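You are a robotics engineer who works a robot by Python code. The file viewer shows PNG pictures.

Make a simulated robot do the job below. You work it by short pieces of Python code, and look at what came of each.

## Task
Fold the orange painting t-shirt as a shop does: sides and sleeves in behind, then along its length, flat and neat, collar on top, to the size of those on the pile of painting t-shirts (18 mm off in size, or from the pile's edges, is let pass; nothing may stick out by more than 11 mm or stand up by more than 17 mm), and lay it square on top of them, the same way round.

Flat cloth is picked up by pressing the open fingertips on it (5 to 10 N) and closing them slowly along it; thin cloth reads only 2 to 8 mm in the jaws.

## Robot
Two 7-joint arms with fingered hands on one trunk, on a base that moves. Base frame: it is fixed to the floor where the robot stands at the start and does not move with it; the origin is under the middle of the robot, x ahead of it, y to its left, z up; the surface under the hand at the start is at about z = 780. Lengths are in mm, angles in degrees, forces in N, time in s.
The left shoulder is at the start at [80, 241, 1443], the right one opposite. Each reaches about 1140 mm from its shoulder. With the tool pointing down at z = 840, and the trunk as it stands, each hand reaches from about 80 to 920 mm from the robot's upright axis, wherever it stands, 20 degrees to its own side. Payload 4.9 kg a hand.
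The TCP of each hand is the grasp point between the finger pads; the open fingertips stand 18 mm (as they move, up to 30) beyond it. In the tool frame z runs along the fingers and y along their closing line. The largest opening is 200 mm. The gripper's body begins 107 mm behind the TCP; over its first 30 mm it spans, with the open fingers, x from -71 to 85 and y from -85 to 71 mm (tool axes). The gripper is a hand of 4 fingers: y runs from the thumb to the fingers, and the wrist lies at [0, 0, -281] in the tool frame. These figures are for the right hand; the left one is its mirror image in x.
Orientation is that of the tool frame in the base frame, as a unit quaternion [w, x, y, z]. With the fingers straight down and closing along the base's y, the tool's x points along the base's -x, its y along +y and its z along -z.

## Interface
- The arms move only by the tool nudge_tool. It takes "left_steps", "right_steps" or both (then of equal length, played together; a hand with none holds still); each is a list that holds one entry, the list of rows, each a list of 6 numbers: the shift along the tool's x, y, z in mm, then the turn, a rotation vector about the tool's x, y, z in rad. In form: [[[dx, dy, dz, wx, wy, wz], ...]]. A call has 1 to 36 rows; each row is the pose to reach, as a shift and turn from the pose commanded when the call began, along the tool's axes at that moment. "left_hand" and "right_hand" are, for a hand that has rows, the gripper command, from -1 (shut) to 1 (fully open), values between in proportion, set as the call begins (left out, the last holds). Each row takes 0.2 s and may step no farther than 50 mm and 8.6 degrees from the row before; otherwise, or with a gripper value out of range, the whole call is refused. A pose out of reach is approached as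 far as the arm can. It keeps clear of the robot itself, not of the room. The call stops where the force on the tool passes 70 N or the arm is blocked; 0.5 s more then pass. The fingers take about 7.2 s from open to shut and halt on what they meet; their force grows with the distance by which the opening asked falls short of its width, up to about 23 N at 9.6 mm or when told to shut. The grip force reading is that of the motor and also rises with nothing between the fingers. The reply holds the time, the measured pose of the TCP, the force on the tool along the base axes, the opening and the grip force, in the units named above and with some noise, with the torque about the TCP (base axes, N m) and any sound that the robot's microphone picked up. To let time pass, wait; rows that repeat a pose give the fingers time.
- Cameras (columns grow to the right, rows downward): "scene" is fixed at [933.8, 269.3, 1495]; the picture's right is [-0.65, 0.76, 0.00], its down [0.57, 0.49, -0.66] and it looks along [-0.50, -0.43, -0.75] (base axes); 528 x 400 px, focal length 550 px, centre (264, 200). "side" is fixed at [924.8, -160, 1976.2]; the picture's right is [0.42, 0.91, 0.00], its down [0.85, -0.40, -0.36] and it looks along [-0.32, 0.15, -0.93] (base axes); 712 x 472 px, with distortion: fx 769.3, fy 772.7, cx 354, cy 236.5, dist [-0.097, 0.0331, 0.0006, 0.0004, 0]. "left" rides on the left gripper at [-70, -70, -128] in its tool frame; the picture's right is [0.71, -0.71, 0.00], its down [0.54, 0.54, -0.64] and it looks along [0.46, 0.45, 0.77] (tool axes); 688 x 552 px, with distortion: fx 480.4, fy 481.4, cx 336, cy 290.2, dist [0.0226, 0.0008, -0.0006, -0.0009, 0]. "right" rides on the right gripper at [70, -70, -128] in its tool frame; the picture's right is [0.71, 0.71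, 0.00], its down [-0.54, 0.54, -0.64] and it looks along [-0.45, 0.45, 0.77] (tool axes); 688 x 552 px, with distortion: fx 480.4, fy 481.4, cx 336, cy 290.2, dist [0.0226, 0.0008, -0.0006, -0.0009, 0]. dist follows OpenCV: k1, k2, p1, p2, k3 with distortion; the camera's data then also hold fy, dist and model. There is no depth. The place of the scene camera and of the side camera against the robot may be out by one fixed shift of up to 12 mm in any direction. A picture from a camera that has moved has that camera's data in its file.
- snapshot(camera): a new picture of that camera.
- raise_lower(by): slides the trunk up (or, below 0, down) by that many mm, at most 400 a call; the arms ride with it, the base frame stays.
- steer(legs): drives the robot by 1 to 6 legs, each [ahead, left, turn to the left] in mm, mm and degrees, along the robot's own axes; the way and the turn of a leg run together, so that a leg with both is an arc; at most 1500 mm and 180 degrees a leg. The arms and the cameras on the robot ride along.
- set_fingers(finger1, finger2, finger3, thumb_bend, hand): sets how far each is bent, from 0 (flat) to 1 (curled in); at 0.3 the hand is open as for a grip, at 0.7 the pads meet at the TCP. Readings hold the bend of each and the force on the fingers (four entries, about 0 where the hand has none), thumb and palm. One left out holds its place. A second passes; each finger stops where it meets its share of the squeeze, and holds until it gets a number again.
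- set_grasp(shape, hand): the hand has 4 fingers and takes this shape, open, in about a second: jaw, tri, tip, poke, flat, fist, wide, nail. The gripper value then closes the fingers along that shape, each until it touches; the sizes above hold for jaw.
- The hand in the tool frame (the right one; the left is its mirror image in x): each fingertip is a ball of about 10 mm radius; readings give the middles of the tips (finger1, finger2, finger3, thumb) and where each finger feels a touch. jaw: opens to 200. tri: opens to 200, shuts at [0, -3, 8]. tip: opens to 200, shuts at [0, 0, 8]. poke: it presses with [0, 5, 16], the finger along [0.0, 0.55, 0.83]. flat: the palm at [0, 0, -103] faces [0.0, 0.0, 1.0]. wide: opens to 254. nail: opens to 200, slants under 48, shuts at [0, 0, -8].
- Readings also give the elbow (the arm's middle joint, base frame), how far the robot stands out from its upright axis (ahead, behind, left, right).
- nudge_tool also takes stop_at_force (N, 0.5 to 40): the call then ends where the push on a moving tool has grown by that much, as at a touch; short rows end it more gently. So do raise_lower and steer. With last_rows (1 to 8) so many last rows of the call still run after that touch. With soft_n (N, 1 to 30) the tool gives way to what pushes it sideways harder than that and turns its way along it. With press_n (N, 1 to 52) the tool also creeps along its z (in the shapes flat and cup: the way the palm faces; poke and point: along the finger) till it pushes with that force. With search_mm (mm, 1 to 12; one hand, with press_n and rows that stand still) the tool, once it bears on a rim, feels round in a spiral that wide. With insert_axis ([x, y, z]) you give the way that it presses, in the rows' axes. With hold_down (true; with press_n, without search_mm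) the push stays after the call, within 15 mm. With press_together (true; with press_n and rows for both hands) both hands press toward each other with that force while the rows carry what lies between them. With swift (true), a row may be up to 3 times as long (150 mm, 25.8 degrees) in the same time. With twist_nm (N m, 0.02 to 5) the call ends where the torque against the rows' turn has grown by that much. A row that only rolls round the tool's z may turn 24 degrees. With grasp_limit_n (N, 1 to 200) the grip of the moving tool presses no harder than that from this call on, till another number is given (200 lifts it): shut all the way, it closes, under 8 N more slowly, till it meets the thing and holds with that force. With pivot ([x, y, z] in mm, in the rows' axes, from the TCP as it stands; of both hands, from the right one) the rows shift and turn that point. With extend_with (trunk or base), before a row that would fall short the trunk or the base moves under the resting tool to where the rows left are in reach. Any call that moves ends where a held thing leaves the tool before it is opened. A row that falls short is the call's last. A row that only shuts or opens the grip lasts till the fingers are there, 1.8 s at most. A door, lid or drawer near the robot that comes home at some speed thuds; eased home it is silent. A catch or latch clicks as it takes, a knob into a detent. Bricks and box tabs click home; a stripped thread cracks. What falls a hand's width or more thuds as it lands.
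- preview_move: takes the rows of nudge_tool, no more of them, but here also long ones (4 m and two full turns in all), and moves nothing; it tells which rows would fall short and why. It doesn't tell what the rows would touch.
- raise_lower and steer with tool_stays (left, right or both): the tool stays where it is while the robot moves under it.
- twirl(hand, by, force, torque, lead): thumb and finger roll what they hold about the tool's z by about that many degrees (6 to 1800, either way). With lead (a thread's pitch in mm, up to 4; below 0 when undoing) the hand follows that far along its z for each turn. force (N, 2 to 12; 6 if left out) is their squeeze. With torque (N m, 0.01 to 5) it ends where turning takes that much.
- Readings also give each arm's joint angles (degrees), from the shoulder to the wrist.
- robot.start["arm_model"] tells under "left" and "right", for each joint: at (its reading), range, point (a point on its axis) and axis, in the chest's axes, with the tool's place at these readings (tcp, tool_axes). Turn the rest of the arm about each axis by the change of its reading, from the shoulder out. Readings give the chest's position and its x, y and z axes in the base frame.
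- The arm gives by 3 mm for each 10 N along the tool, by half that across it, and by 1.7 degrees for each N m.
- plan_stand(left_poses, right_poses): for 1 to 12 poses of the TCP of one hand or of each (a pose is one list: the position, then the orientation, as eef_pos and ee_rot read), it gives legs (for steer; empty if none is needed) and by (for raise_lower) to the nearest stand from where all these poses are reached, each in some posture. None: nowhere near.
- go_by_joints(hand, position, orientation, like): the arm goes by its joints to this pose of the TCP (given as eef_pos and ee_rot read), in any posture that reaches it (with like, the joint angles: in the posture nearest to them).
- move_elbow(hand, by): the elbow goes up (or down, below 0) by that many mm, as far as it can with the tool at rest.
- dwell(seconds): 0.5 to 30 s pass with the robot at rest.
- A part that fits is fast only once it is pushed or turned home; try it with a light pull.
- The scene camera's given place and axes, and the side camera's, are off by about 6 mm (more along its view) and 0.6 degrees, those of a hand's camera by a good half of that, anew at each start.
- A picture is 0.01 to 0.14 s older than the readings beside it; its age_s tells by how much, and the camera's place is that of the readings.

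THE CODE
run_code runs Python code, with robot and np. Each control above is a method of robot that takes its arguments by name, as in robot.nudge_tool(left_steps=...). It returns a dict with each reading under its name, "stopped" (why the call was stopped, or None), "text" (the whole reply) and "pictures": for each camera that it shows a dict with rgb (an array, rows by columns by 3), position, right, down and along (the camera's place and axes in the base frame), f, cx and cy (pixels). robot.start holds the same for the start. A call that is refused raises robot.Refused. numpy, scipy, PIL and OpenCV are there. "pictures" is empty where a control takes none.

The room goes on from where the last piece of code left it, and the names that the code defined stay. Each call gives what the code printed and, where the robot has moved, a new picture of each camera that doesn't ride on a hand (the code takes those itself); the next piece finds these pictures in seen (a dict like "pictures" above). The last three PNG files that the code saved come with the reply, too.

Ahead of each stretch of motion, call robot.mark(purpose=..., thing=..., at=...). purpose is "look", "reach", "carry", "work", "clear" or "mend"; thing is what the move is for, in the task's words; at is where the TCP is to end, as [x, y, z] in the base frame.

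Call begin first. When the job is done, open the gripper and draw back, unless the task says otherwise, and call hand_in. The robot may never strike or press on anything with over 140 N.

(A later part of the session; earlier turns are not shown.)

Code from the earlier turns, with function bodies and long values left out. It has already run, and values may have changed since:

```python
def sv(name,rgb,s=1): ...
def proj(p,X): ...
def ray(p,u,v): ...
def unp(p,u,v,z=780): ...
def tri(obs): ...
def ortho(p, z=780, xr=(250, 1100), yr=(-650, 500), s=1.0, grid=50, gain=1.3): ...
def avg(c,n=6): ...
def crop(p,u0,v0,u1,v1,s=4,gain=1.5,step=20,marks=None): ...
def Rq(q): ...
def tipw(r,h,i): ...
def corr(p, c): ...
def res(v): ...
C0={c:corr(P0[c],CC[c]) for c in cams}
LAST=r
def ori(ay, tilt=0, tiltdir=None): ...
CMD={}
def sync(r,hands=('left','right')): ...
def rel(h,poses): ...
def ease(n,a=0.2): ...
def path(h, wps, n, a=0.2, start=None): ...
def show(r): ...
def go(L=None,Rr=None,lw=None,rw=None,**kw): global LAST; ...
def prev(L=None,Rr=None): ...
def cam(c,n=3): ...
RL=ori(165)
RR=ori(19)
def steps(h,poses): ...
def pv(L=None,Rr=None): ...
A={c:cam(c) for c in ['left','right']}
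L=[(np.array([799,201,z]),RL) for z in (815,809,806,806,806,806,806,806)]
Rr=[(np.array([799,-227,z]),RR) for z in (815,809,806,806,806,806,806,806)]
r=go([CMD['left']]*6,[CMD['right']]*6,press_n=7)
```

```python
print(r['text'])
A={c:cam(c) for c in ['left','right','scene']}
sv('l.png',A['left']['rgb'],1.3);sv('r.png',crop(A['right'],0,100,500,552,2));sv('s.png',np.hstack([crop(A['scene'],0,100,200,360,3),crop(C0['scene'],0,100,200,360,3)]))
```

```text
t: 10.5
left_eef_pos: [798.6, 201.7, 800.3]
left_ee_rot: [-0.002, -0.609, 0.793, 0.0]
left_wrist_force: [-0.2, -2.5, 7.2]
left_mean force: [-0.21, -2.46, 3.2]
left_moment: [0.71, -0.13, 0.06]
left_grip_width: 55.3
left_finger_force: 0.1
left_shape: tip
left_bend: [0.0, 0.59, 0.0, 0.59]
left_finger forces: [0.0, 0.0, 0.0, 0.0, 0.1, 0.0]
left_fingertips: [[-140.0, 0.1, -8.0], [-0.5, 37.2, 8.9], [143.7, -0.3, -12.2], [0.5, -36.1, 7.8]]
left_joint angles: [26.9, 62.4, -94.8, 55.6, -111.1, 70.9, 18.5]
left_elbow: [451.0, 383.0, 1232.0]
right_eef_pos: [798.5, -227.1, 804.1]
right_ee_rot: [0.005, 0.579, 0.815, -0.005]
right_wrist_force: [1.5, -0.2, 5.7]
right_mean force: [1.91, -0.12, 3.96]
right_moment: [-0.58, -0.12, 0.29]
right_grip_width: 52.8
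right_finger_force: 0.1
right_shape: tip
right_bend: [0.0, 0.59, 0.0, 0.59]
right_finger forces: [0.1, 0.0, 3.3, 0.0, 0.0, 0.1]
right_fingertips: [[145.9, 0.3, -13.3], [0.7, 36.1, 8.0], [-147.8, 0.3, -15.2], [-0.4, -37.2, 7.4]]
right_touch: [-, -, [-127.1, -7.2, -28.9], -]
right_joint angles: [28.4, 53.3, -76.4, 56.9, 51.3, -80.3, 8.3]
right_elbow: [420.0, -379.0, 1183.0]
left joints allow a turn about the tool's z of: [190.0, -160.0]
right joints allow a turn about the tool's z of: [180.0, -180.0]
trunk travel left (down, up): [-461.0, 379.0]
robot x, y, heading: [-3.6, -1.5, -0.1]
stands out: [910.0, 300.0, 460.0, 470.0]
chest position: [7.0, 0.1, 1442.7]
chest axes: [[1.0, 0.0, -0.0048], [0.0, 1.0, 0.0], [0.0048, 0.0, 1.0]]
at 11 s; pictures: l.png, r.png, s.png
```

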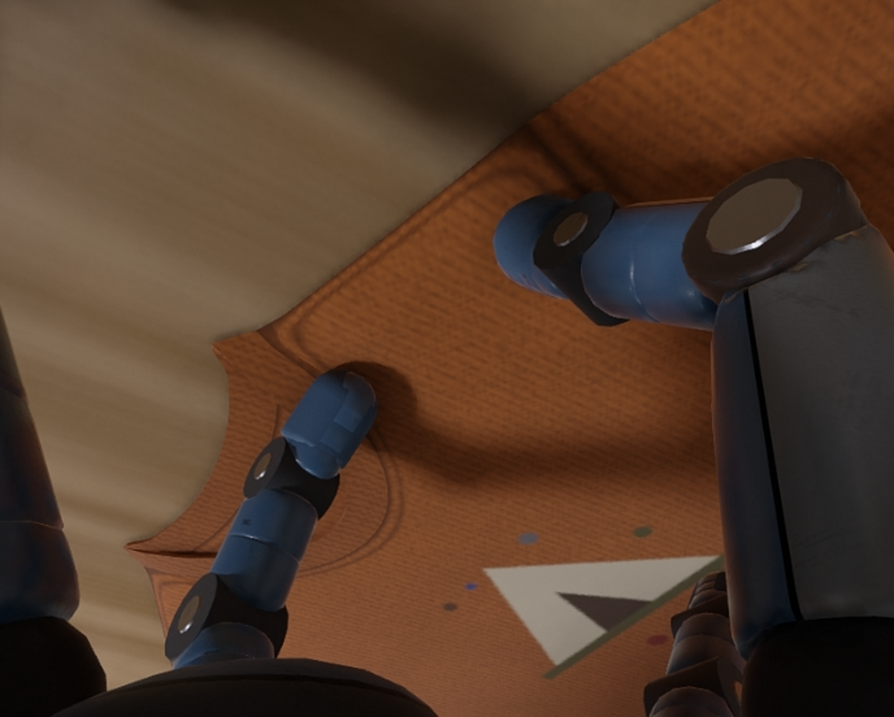

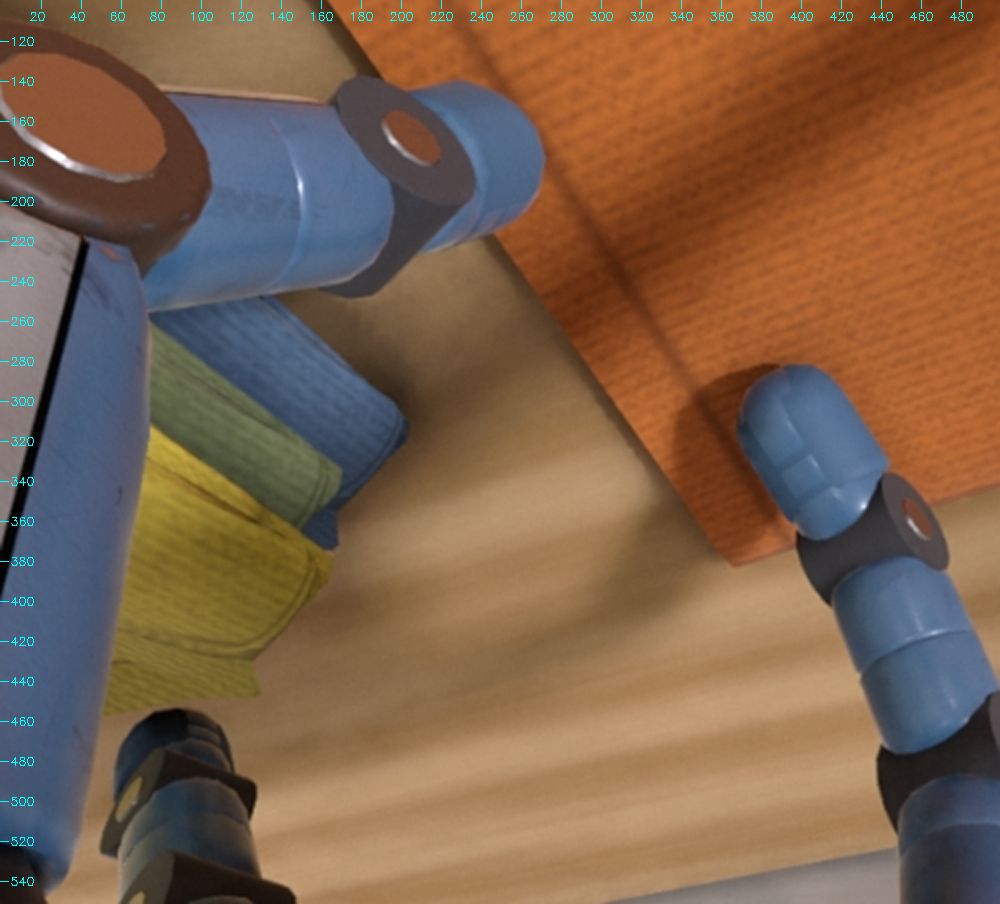

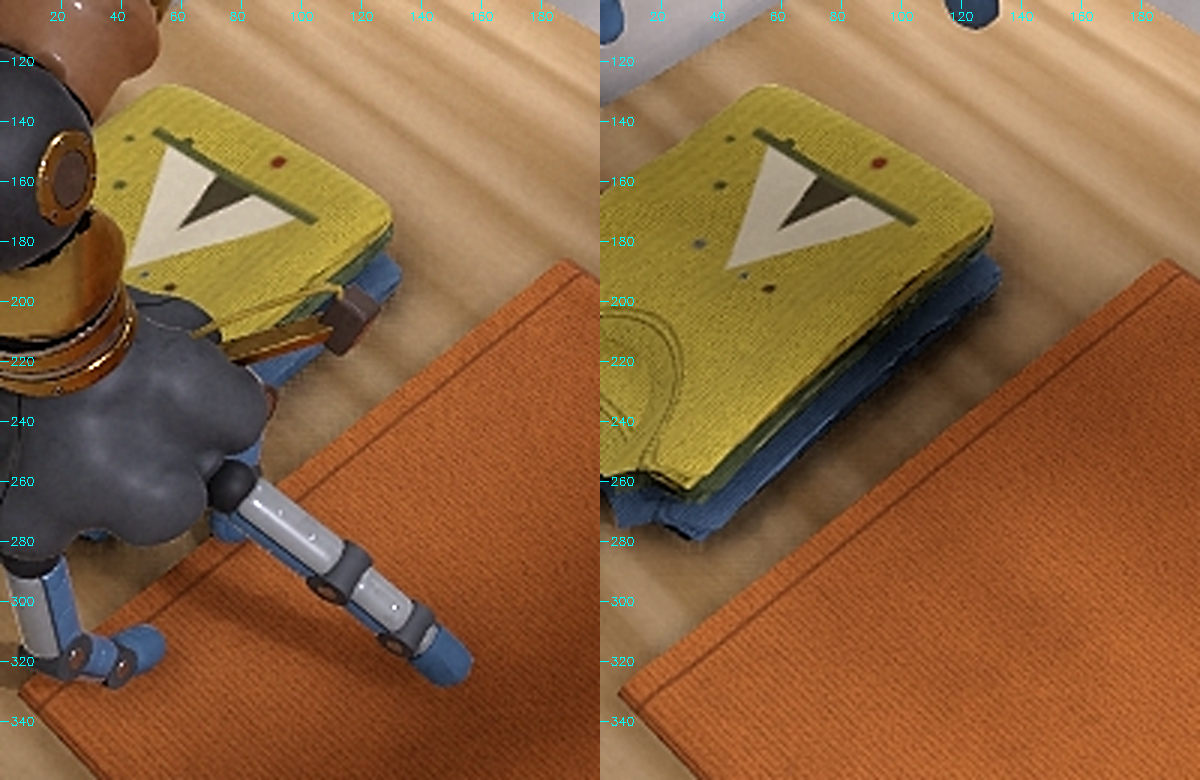

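```python
robot.mark(purpose='reach',thing='orange painting t-shirt (hem)',at=[799,-224,800])
RR=ori(26)
r=go(None,[(np.array([799,-226,805]),ori(22)),(np.array([799,-224,805]),RR),(np.array([799,-224,803]),RR)])
r=go([CMD['left']]*6,[CMD['right']]*6,press_n=8)
print([l for l in r['text'].split('\n') if 'touch' in l or 'moment' in l])
```

```text
t 11.5 stopped None chest [7.1, -0.3, 1442.7]
left [798.5, 201.7, 800.6] z [-0. -0. -1.] ay 165.0 F [-0.6, -2.2, 7.8] w 53.5 gf 0.1 ff [0.1, 0.0, 0.0, 0.0, 0.0, 0.0] tips [-0.5, 37.2, 8.9] [0.5, -36.1, 7.8] q [27.0, 62.4, -94.8, 55.8, -111.1, 70.9, 18.6] el [450.0, 383.0, 1232.0]
right [798.6, -224.2, 801.8] z [-0.  0. -1.] ay 26.1 F [-0.7, -0.5, 1.3] w 52.8 gf 0.1 ff [0.0, 0.0, 0.1, 0.0, 0.1, 0.0] tips [0.7, 36.1, 8.0] [-0.4, -37.2, 7.4] q [28.1, 53.5, -76.6, 56.1, 52.5, -79.7, 1.0] el [421.0, -377.0, 1184.0]
t 12.9 stopped None chest [6.4, 0.0, 1442.7]
left [798.3, 201.8, 800.5] z [-0. -0. -1.] ay 165.0 F [-0.7, -2.6, 7.1] w 54.2 gf 0.2 ff [0.0, 0.0, 0.1, 0.1, 0.0, 0.0] tips [-0.5, 37.2, 8.9] [-0.6, -36.7, 8.2] q [27.0, 62.4, -94.8, 55.7, -111.1, 70.9, 18.5] el [450.0, 383.0, 1232.0]
right [798.9, -224.1, 799.9] z [-0. -0. -1.] ay 26.0 F [-0.8, -0.4, 8.4] w 55.3 gf 0.1 ff [0.1, 0.0, 0.1, 0.0, 0.0, 0.0] tips [0.7, 36.1, 8.0] [-0.4, -37.2, 7.4] q [27.8, 53.5, -76.5, 55.5, 52.5, -79.4, 0.8] el [422.0, -375.0, 1184.0]
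['left_moment: [0.71, -0.1, 0.04]', 'right_moment: [0.03, 0.08, 0.15]']
at 13 s; pictures: scene, side
```

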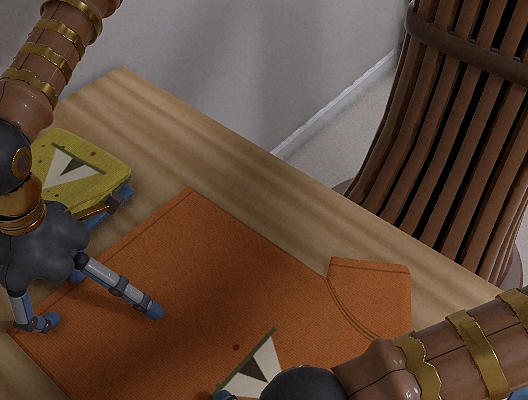

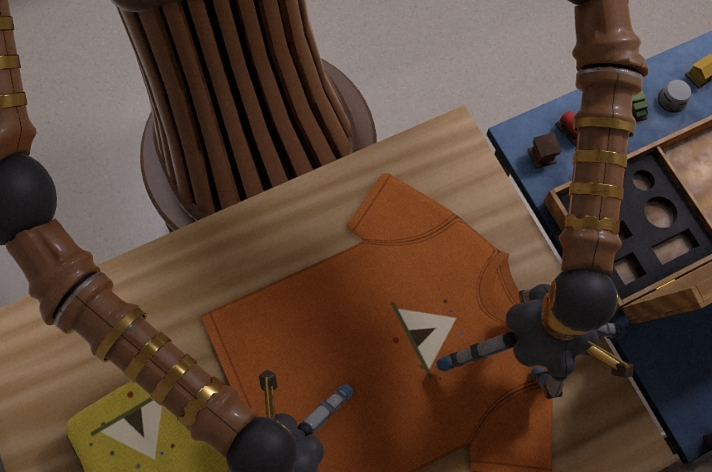

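```python
robot.mark(purpose='work',thing='orange painting t-shirt (pinch up the fold line)',at=[799,-224,800])
r=go([CMD['left']]*12,[CMD['right']]*12,lw=0,rw=0,press_n=8)
print([l for l in r['text'].split('\n') if 'touch' in l or 'moment' in l])
A={c:cam(c) for c in ['left','right']}
sv('l.png',A['left']['rgb'],1.3);sv('r.png',A['right']['rgb'],1.3)
```

```text
t 18.1 stopped None chest [6.2, 0.0, 1442.7]
left [798.2, 200.8, 800.5] z [-0. -0. -1.] ay 165.0 F [0.5, -4.0, 8.2] w 1.8 gf 23.1 ff [0.0, 0.0, 0.0, 0.1, 0.0, 0.0] tips [-0.4, 11.6, 8.6] [-0.2, -9.1, 8.0] q [26.9, 62.4, -94.8, 55.6, -111.0, 70.8, 18.4] el [451.0, 382.0, 1232.0]
right [799.1, -223.0, 801.1] z [ 0.  0. -1.] ay 26.0 F [0.4, 0.2, 8.0] w 0.0 gf 23.1 ff [0.0, 0.0, 0.1, 0.0, 0.0, 0.0] tips [1.6, 11.3, 9.9] [0.5, -7.1, 8.5] q [27.9, 53.4, -76.4, 55.8, 52.5, -79.4, 0.9] el [421.0, -376.0, 1184.0]
['left_moment: [0.65, -0.2, 0.04]', 'right_moment: [0.36, 0.03, 0.07]']
at 20 s; pictures: scene, side, l.png, r.png
```

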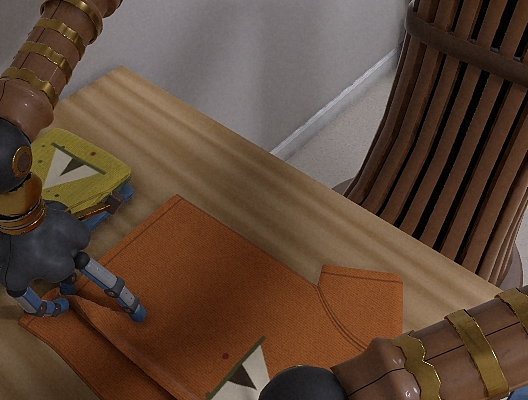

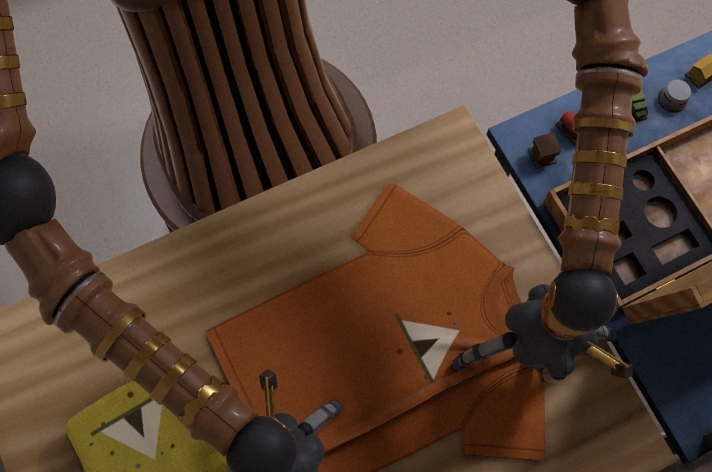

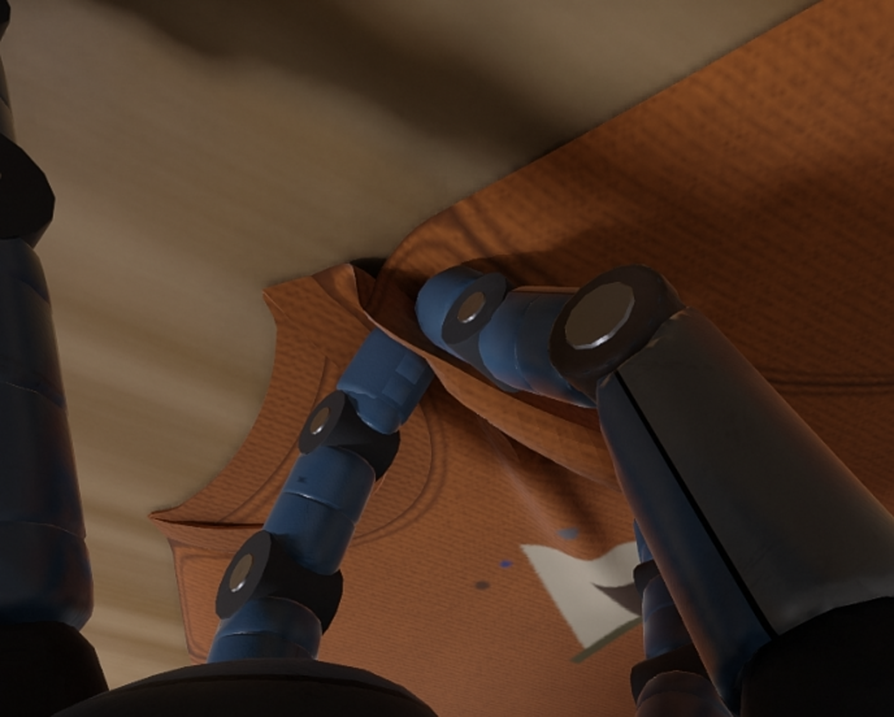

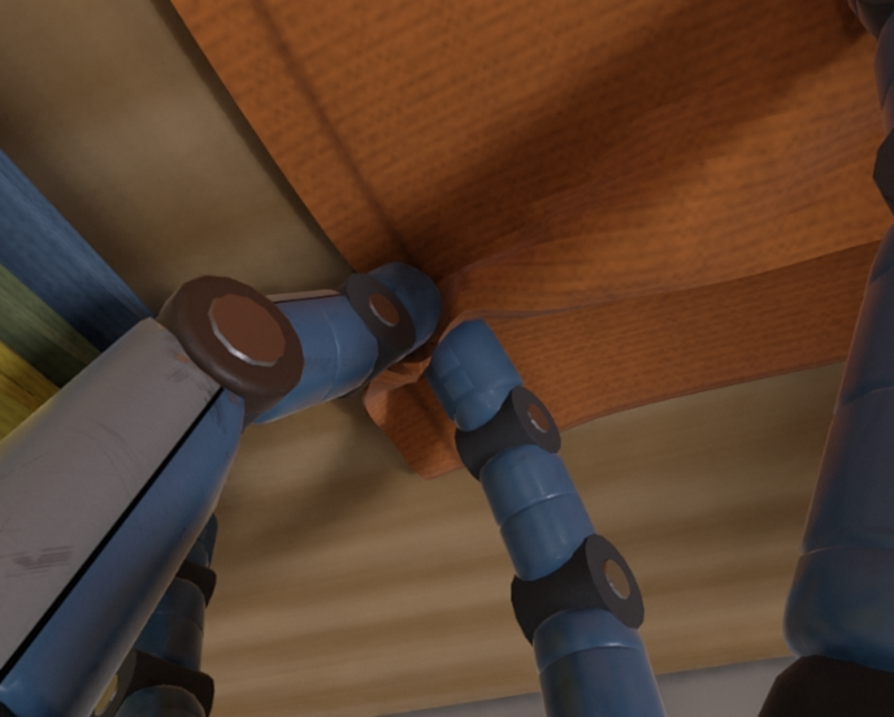

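```python
A={c:cam(c,5) for c in ['left','right','scene']}
sv('r.png',crop(A['right'],230,160,470,390,4,gain=2));sv('s.png',crop(A['scene'],0,250,200,400,5,gain=1.8));sv('l.png',crop(A['left'],190,160,470,390,4,gain=2))
```

```text
at 23 s; pictures: r.png, s.png, l.png
```

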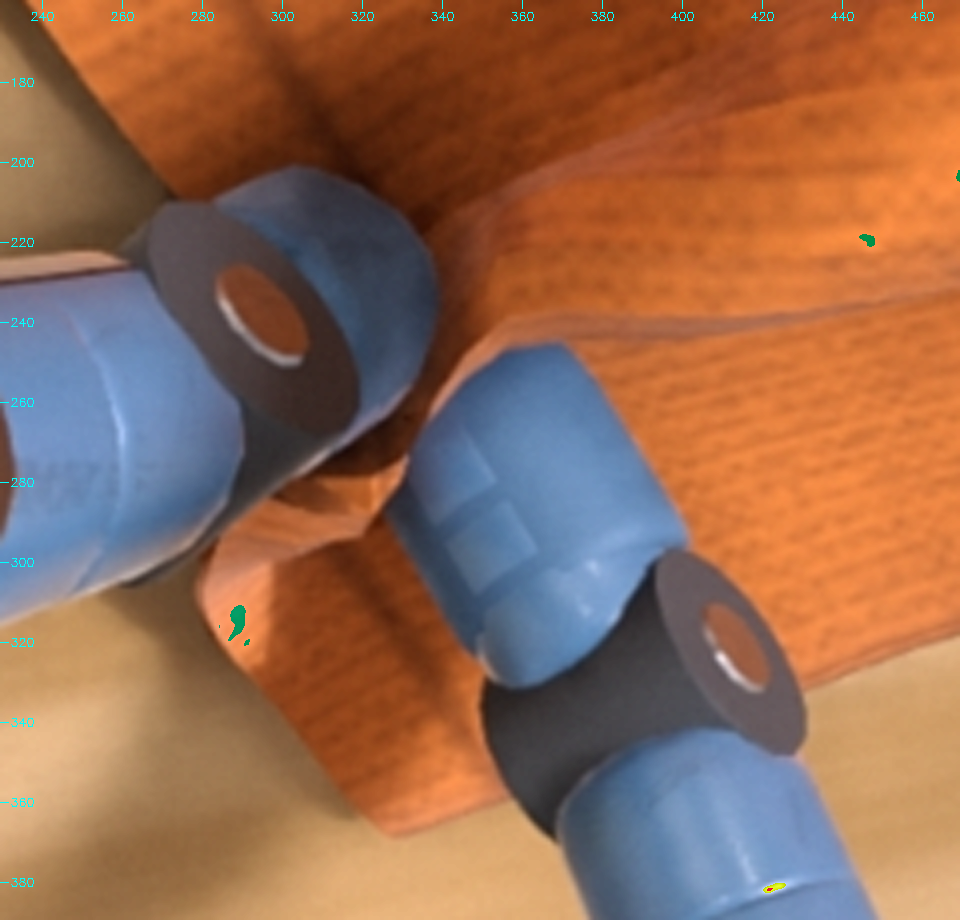

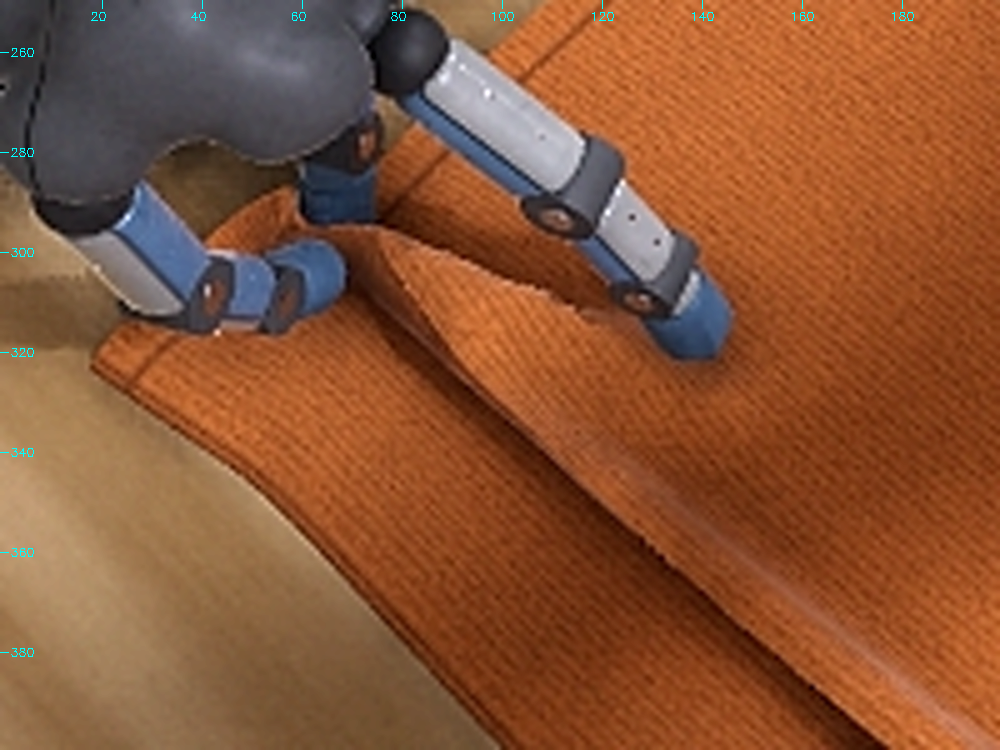

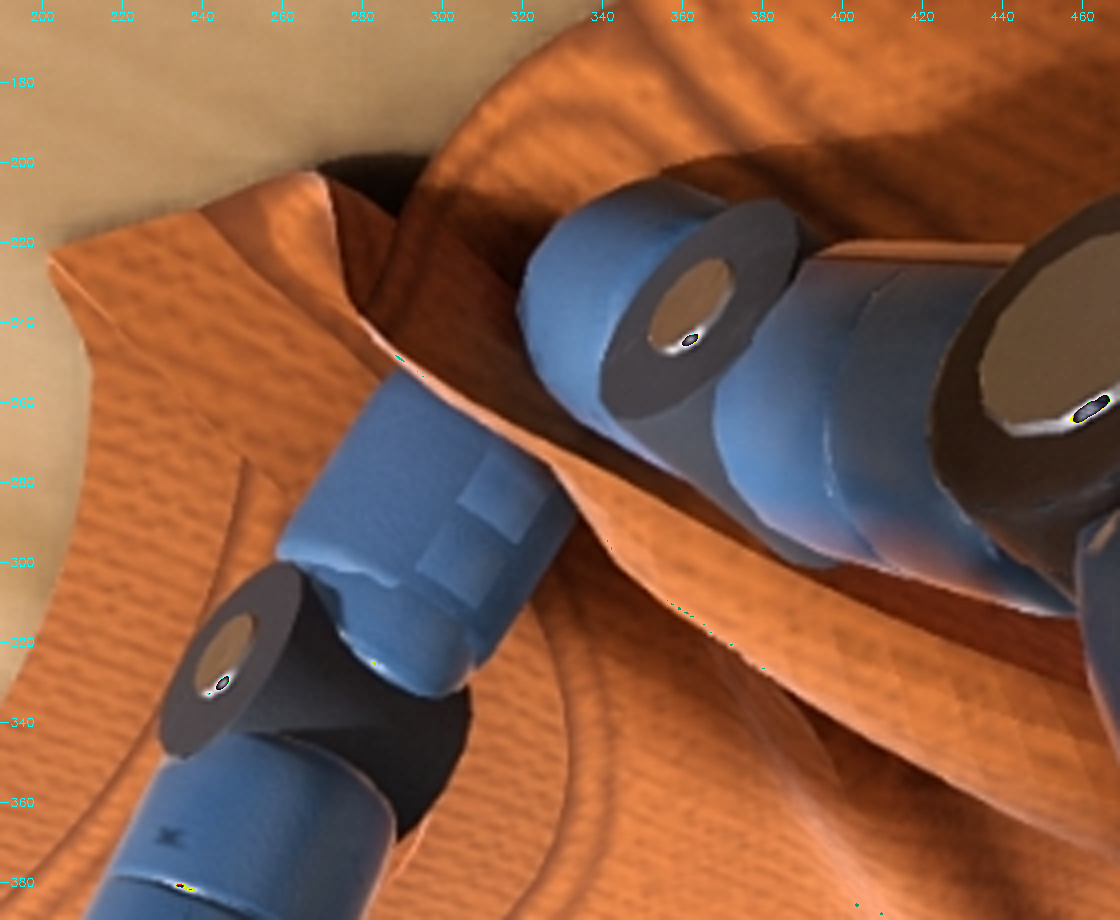

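```python
robot.mark(purpose='work',thing='orange painting t-shirt (lift by the fold line to turn it over)',at=[805,-225,930])
L=path('left',[(0.4,[799,202,850],RL),(1,[803,204,930],ori(172,5,0))],10,0.3)
Rr=path('right',[(0.4,[799,-224,850],RR),(1,[803,-225,930],ori(14,5,0))],10,0.3)
r=go(L,Rr)
A={c:cam(c,1) for c in ['left','right']}
sv('l.png',A['left']['rgb'],1.3);sv('r.png',A['right']['rgb'],1.3)
```

```text
t 25.3 stopped None chest [8.3, 0.1, 1443.0]
left [802.7, 205.0, 927.0] z [ 0.09 -0.   -1.  ] ay 172.0 F [-1.2, -3.1, -1.2] w 1.8 gf 23.0 ff [0.1, 0.0, 0.0, 0.1, 0.1, 0.1] tips [-0.4, 11.6, 8.6] [-0.2, -9.1, 8.0] q [35.6, 69.5, -93.7, 75.9, -113.0, 77.7, 35.1] el [444.0, 450.0, 1284.0]
right [802.1, -225.4, 927.0] z [ 0.09 -0.   -1.  ] ay 14.4 F [0.0, 0.2, -1.1] w 0.0 gf 22.8 ff [0.1, 0.1, 0.1, 0.0, 0.0, 0.1] tips [1.6, 11.3, 9.9] [0.5, -7.1, 8.5] q [35.6, 55.3, -73.5, 76.2, 49.4, -90.7, 19.2] el [408.0, -427.0, 1199.0]
at 26 s; pictures: scene, side, l.png, r.png
```

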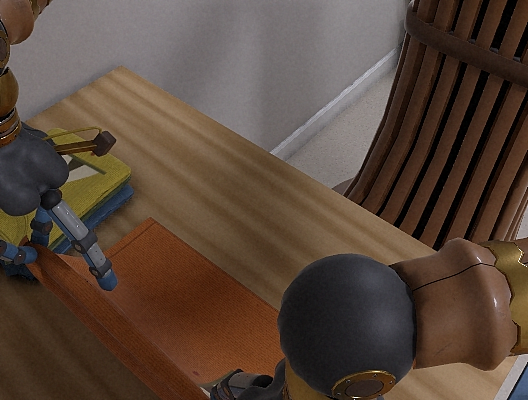

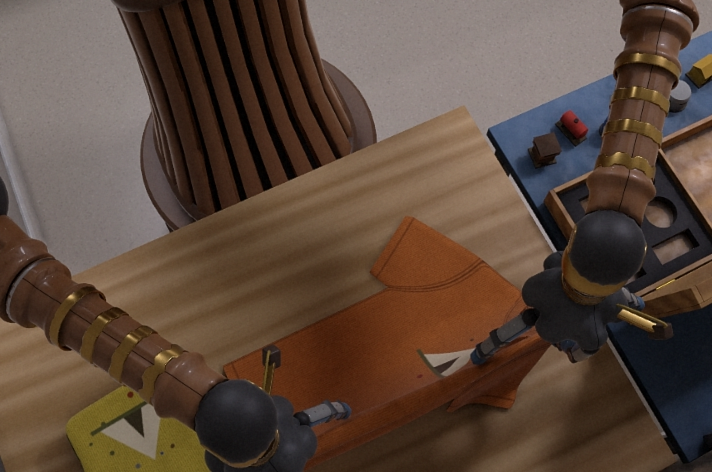

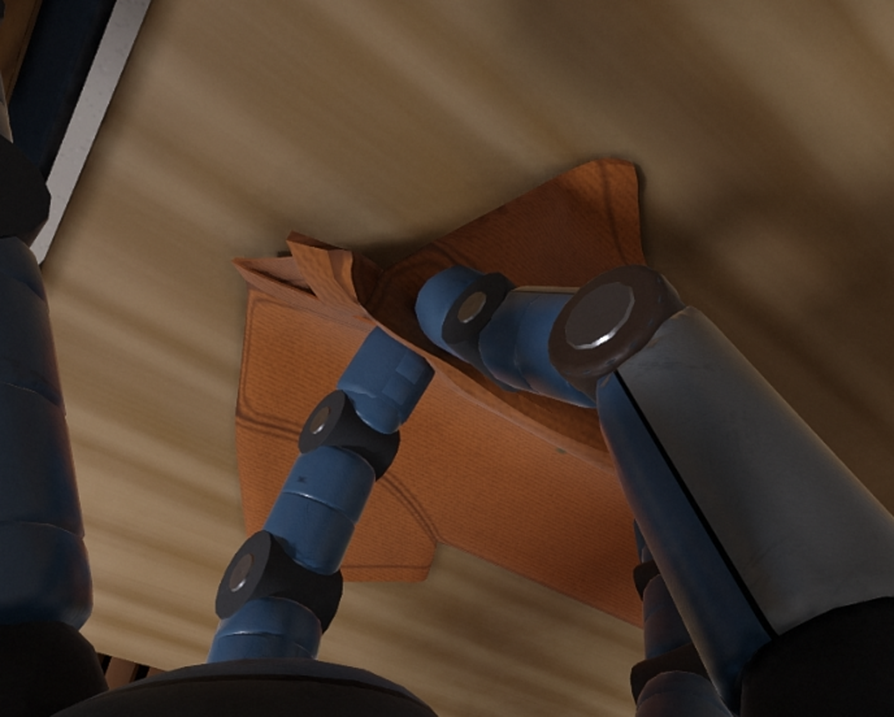

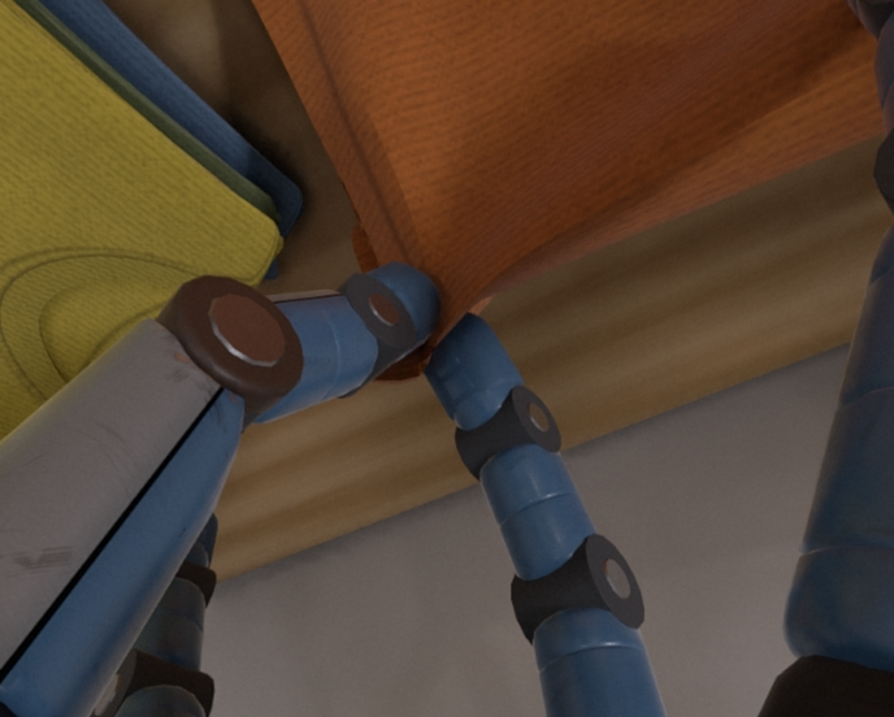

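```python
print('house',tri([(C0['left'],222,247),(C0['side'],547,145)]))
robot.mark(purpose='work',thing='orange painting t-shirt (lift by the fold line to turn it over)',at=[838,-222,1190])
L=path('left',[(1,[838,207,1190],ori(180,15,0))],18,0.3)
Rr=path('right',[(1,[838,-222,1190],ori(0,15,0))],18,0.3)
prev(L,Rr)
r=go(L,Rr)
A={c:cam(c,1) for c in ['left','right']}
sv('l.png',A['left']['rgb'],1.3);sv('r.png',A['right']['rgb'],1.3)
```

```text
house (array([504.96436293, 398.69012466, 810.11675683]), [array([0.7, 1.4]), array([0.1, 0.8])])
L (18.4, 0.9)
R (18.4, 1.2)
every row is in reach
left fingertips at the last pose, as now bent (base frame): [[838.0, 334.0, 1185.0], [828.0, 208.0, 1176.0], [839.0, 92.0, 1181.0], [848.0, 208.0, 1181.0]]
right fingertips at the last pose, as now bent (base frame): [[839.0, -108.0, 1181.0], [850.0, -222.0, 1181.0], [839.0, -338.0, 1180.0], [833.0, -223.0, 1176.0]]
t 29.6 stopped None chest [8.6, 0.2, 1443.0]
left [837.8, 208.3, 1187.2] z [ 0.26  0.   -0.97] ay -179.9 F [-1.4, -2.9, -2.2] w 1.8 gf 23.2 ff [0.0, 0.0, 0.0, 0.0, 0.0, 0.0] tips [0.0, 10.4, 8.1] [-0.2, -9.1, 8.0] q [38.4, 84.5, -81.3, 87.7, -107.4, 88.4, 47.8] el [455.0, 486.0, 1407.0]
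right [837.5, -222.9, 1187.4] z [ 0.26 -0.   -0.97] ay 0.0 F [-0.2, 0.9, -2.3] w 0.0 gf 22.9 ff [0.0, 0.1, 0.1, 0.0, 0.1, 0.1] tips [1.6, 11.3, 9.9] [0.5, -7.1, 8.5] q [34.2, 68.2, -60.6, 88.2, 53.7, -104.5, 38.4] el [450.0, -448.0, 1296.0]
at 30 s; pictures: scene, side, l.png, r.png
```

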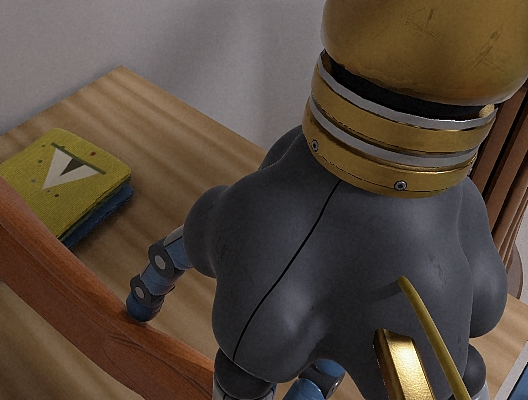

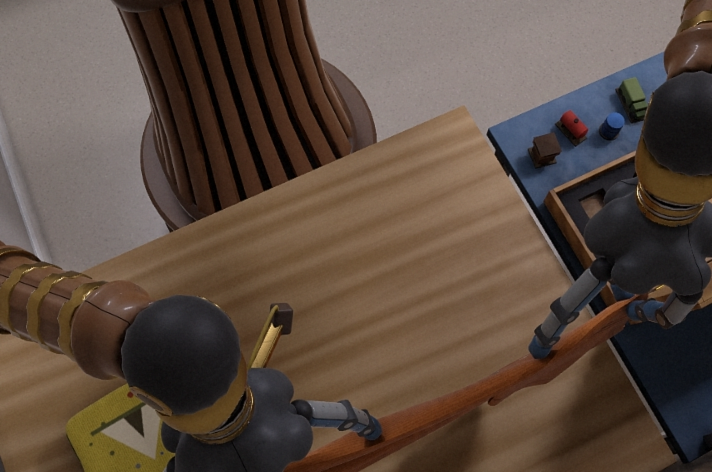

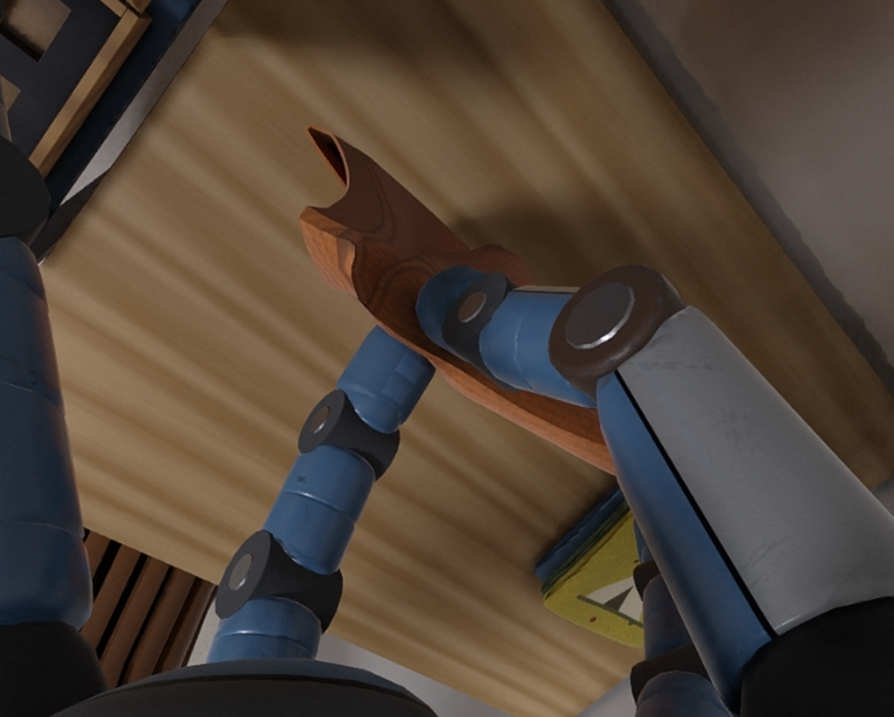

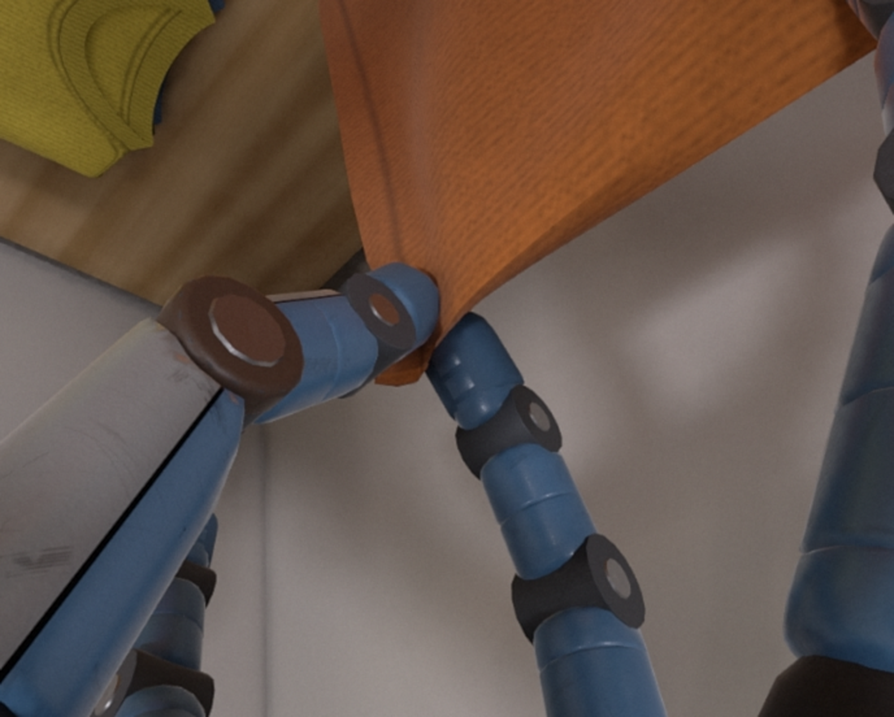

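```python
print(LAST['left_fingertips'],LAST['right_fingertips'],LAST['left_bend'],LAST['right_bend'])
A={c:cam(c,3) for c in ['left','right','side']}
sv('s.png',crop(A['side'],270,270,700,472,3,gain=1.8));sv('l.png',crop(A['left'],190,60,500,390,3,gain=2))
print(unp(A['side'],493,403,785))
```

```text
[[-126.8, -0.3, 1.8], [0.0, 10.4, 8.1], [115.9, -0.6, 6.8], [-0.2, -9.1, 8.0]] [[115.2, 0.1, 6.6], [1.6, 11.3, 9.9], [-114.5, 0.3, 7.0], [0.5, -7.1, 8.5]] [0.17, 0.7, 0.26, 0.7] [0.26, 0.69, 0.26, 0.7]
[845.06186927 107.40271944 785.        ]
at 30 s; pictures: s.png, l.png
```

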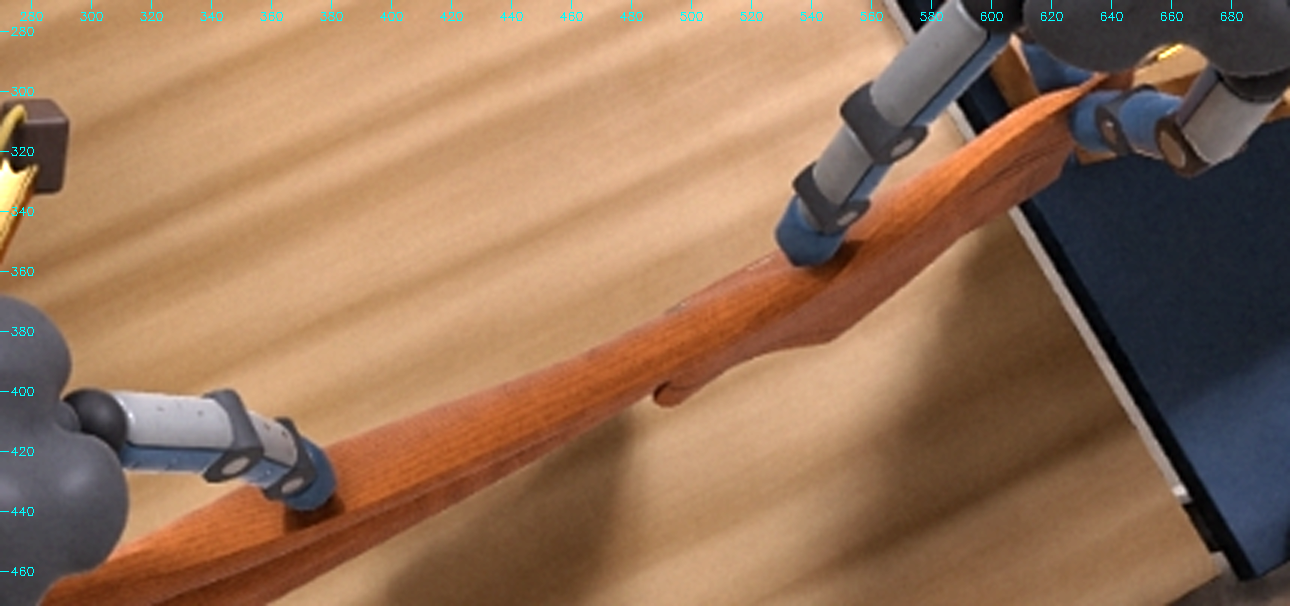

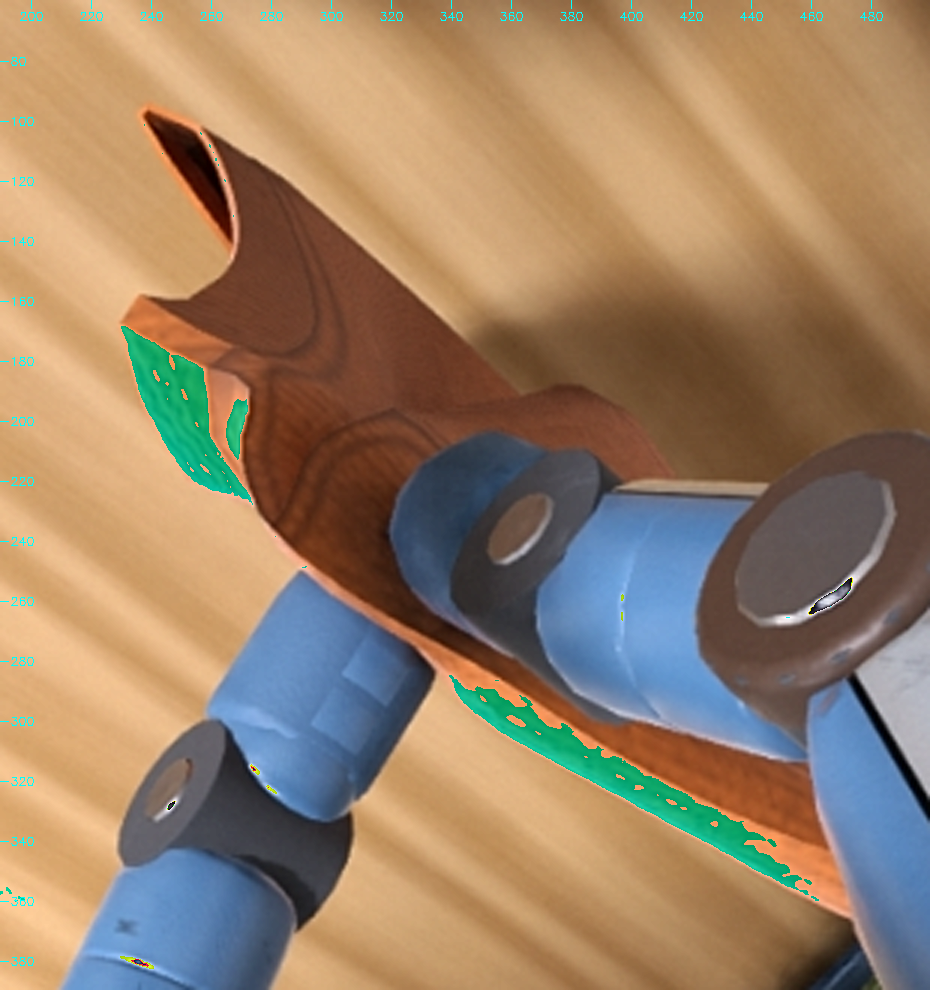

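```python
_crop=crop
def crop(p,u0,v0,u1,v1,s=4,gain=1.5,**k): return _crop(p,u0,v0,u1,v1,s,float(gain),**k)
robot.mark(purpose='work',thing='orange painting t-shirt (turn over and fold in the first side)',at=[452,-222,810])
TL=ori(180,15,0);TR=ori(0,15,0)
L=path('left',[(1,[625,207,985],TL)],18,0.25)
Rr=path('right',[(1,[625,-222,985],TR)],18,0.25)
prev(L,Rr)
r=go(L,Rr)
A={c:cam(c,1) for c in ['left','right']}
sv('l.png',A['left']['rgb'],1.3);sv('r.png',A['right']['rgb'],1.3)
```

```text
L (19.9, 0.0)
R (19.9, 0.0)
every row is in reach
left fingertips at the last pose, as now bent (base frame): [[625.0, 335.0, 979.0], [616.0, 208.0, 971.0], [626.0, 92.0, 976.0], [635.0, 208.0, 976.0]]
right fingertips at the last pose, as now bent (base frame): [[626.0, -108.0, 976.0], [637.0, -222.0, 976.0], [626.0, -338.0, 975.0], [620.0, -223.0, 971.0]]
t 34.2 stopped None chest [5.8, 0.1, 1443.2]
left [624.8, 207.3, 981.9] z [ 0.26  0.   -0.97] ay -179.9 F [0.8, -1.7, 1.4] w 1.8 gf 23.3 ff [0.0, 0.0, 0.1, 0.0, 0.0, 0.1] tips [0.0, 10.4, 8.1] [-0.2, -9.1, 8.0] q [56.9, 68.5, -102.6, 119.6, -128.6, 84.0, 65.8] el [339.0, 565.0, 1271.0]
right [624.0, -222.4, 982.4] z [ 0.26 -0.   -0.97] ay 0.0 F [-1.1, 1.3, -0.6] w 0.0 gf 23.2 ff [0.1, 0.1, 0.1, 0.0, 0.0, 0.1] tips [1.6, 11.3, 9.9] [0.5, -7.1, 8.5] q [61.8, 47.2, -89.9, 119.9, 39.3, -100.1, 47.9] el [272.0, -511.0, 1140.0]
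at 35 s; pictures: scene, side, l.png, r.png
```

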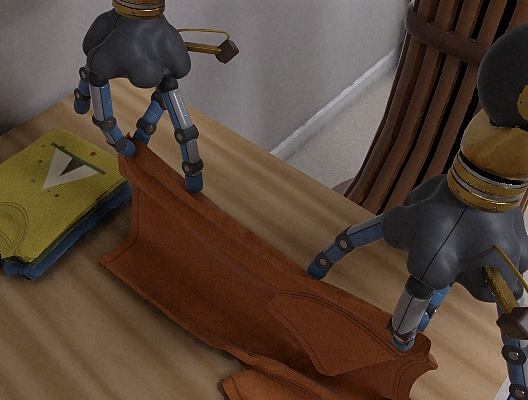

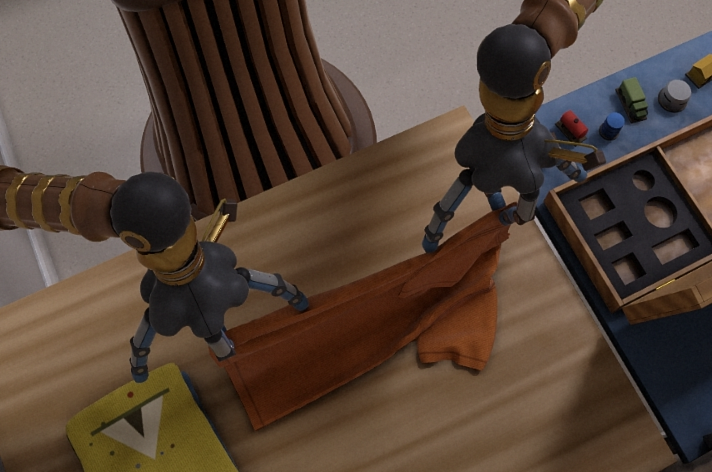

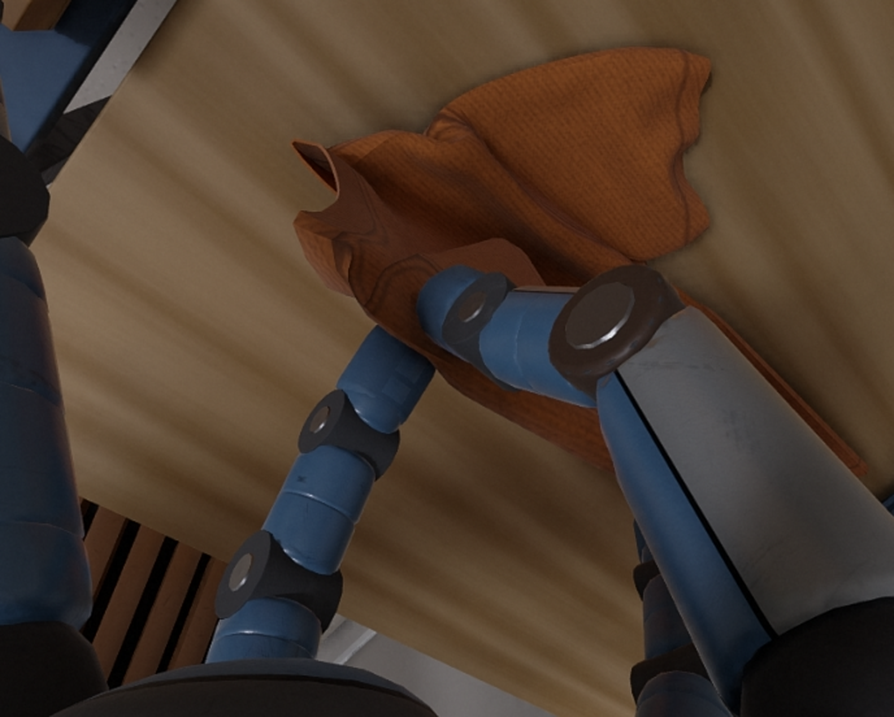

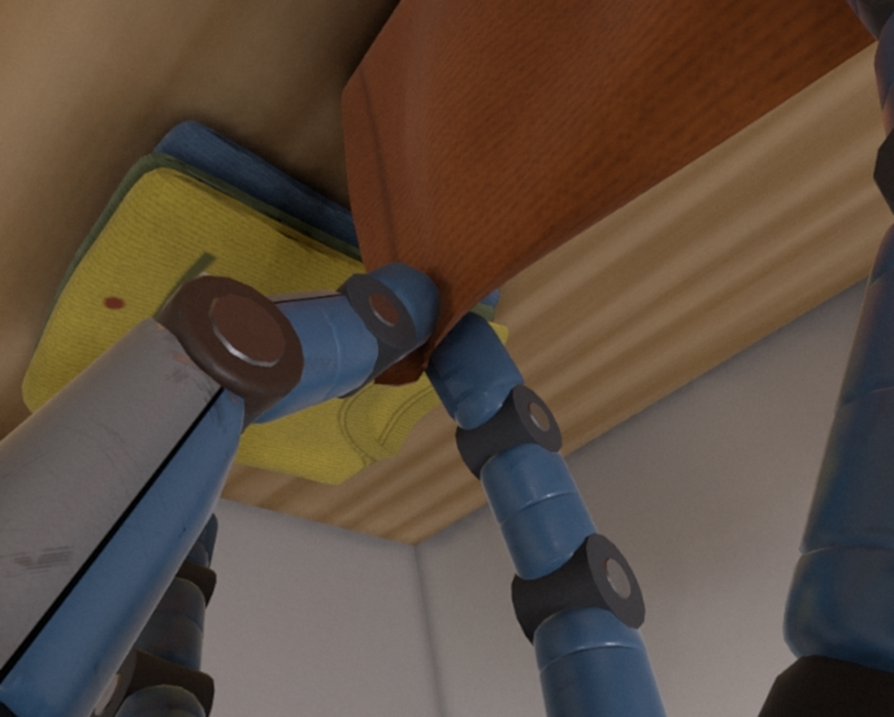

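```python
A={c:cam(c,4) for c in ['left','right','side','scene']}
PILE1=A['right']
sv('s.png',crop(A['scene'],90,120,460,400,3,gain=2));sv('o.png',ortho(A['side'],785,(450,900),(-300,320),2,50,gain=1.7)); sv('r.png',crop(A['right'],0,70,420,400,3,gain=1.6))
```

```text
at 35 s; pictures: s.png, o.png, r.png
```

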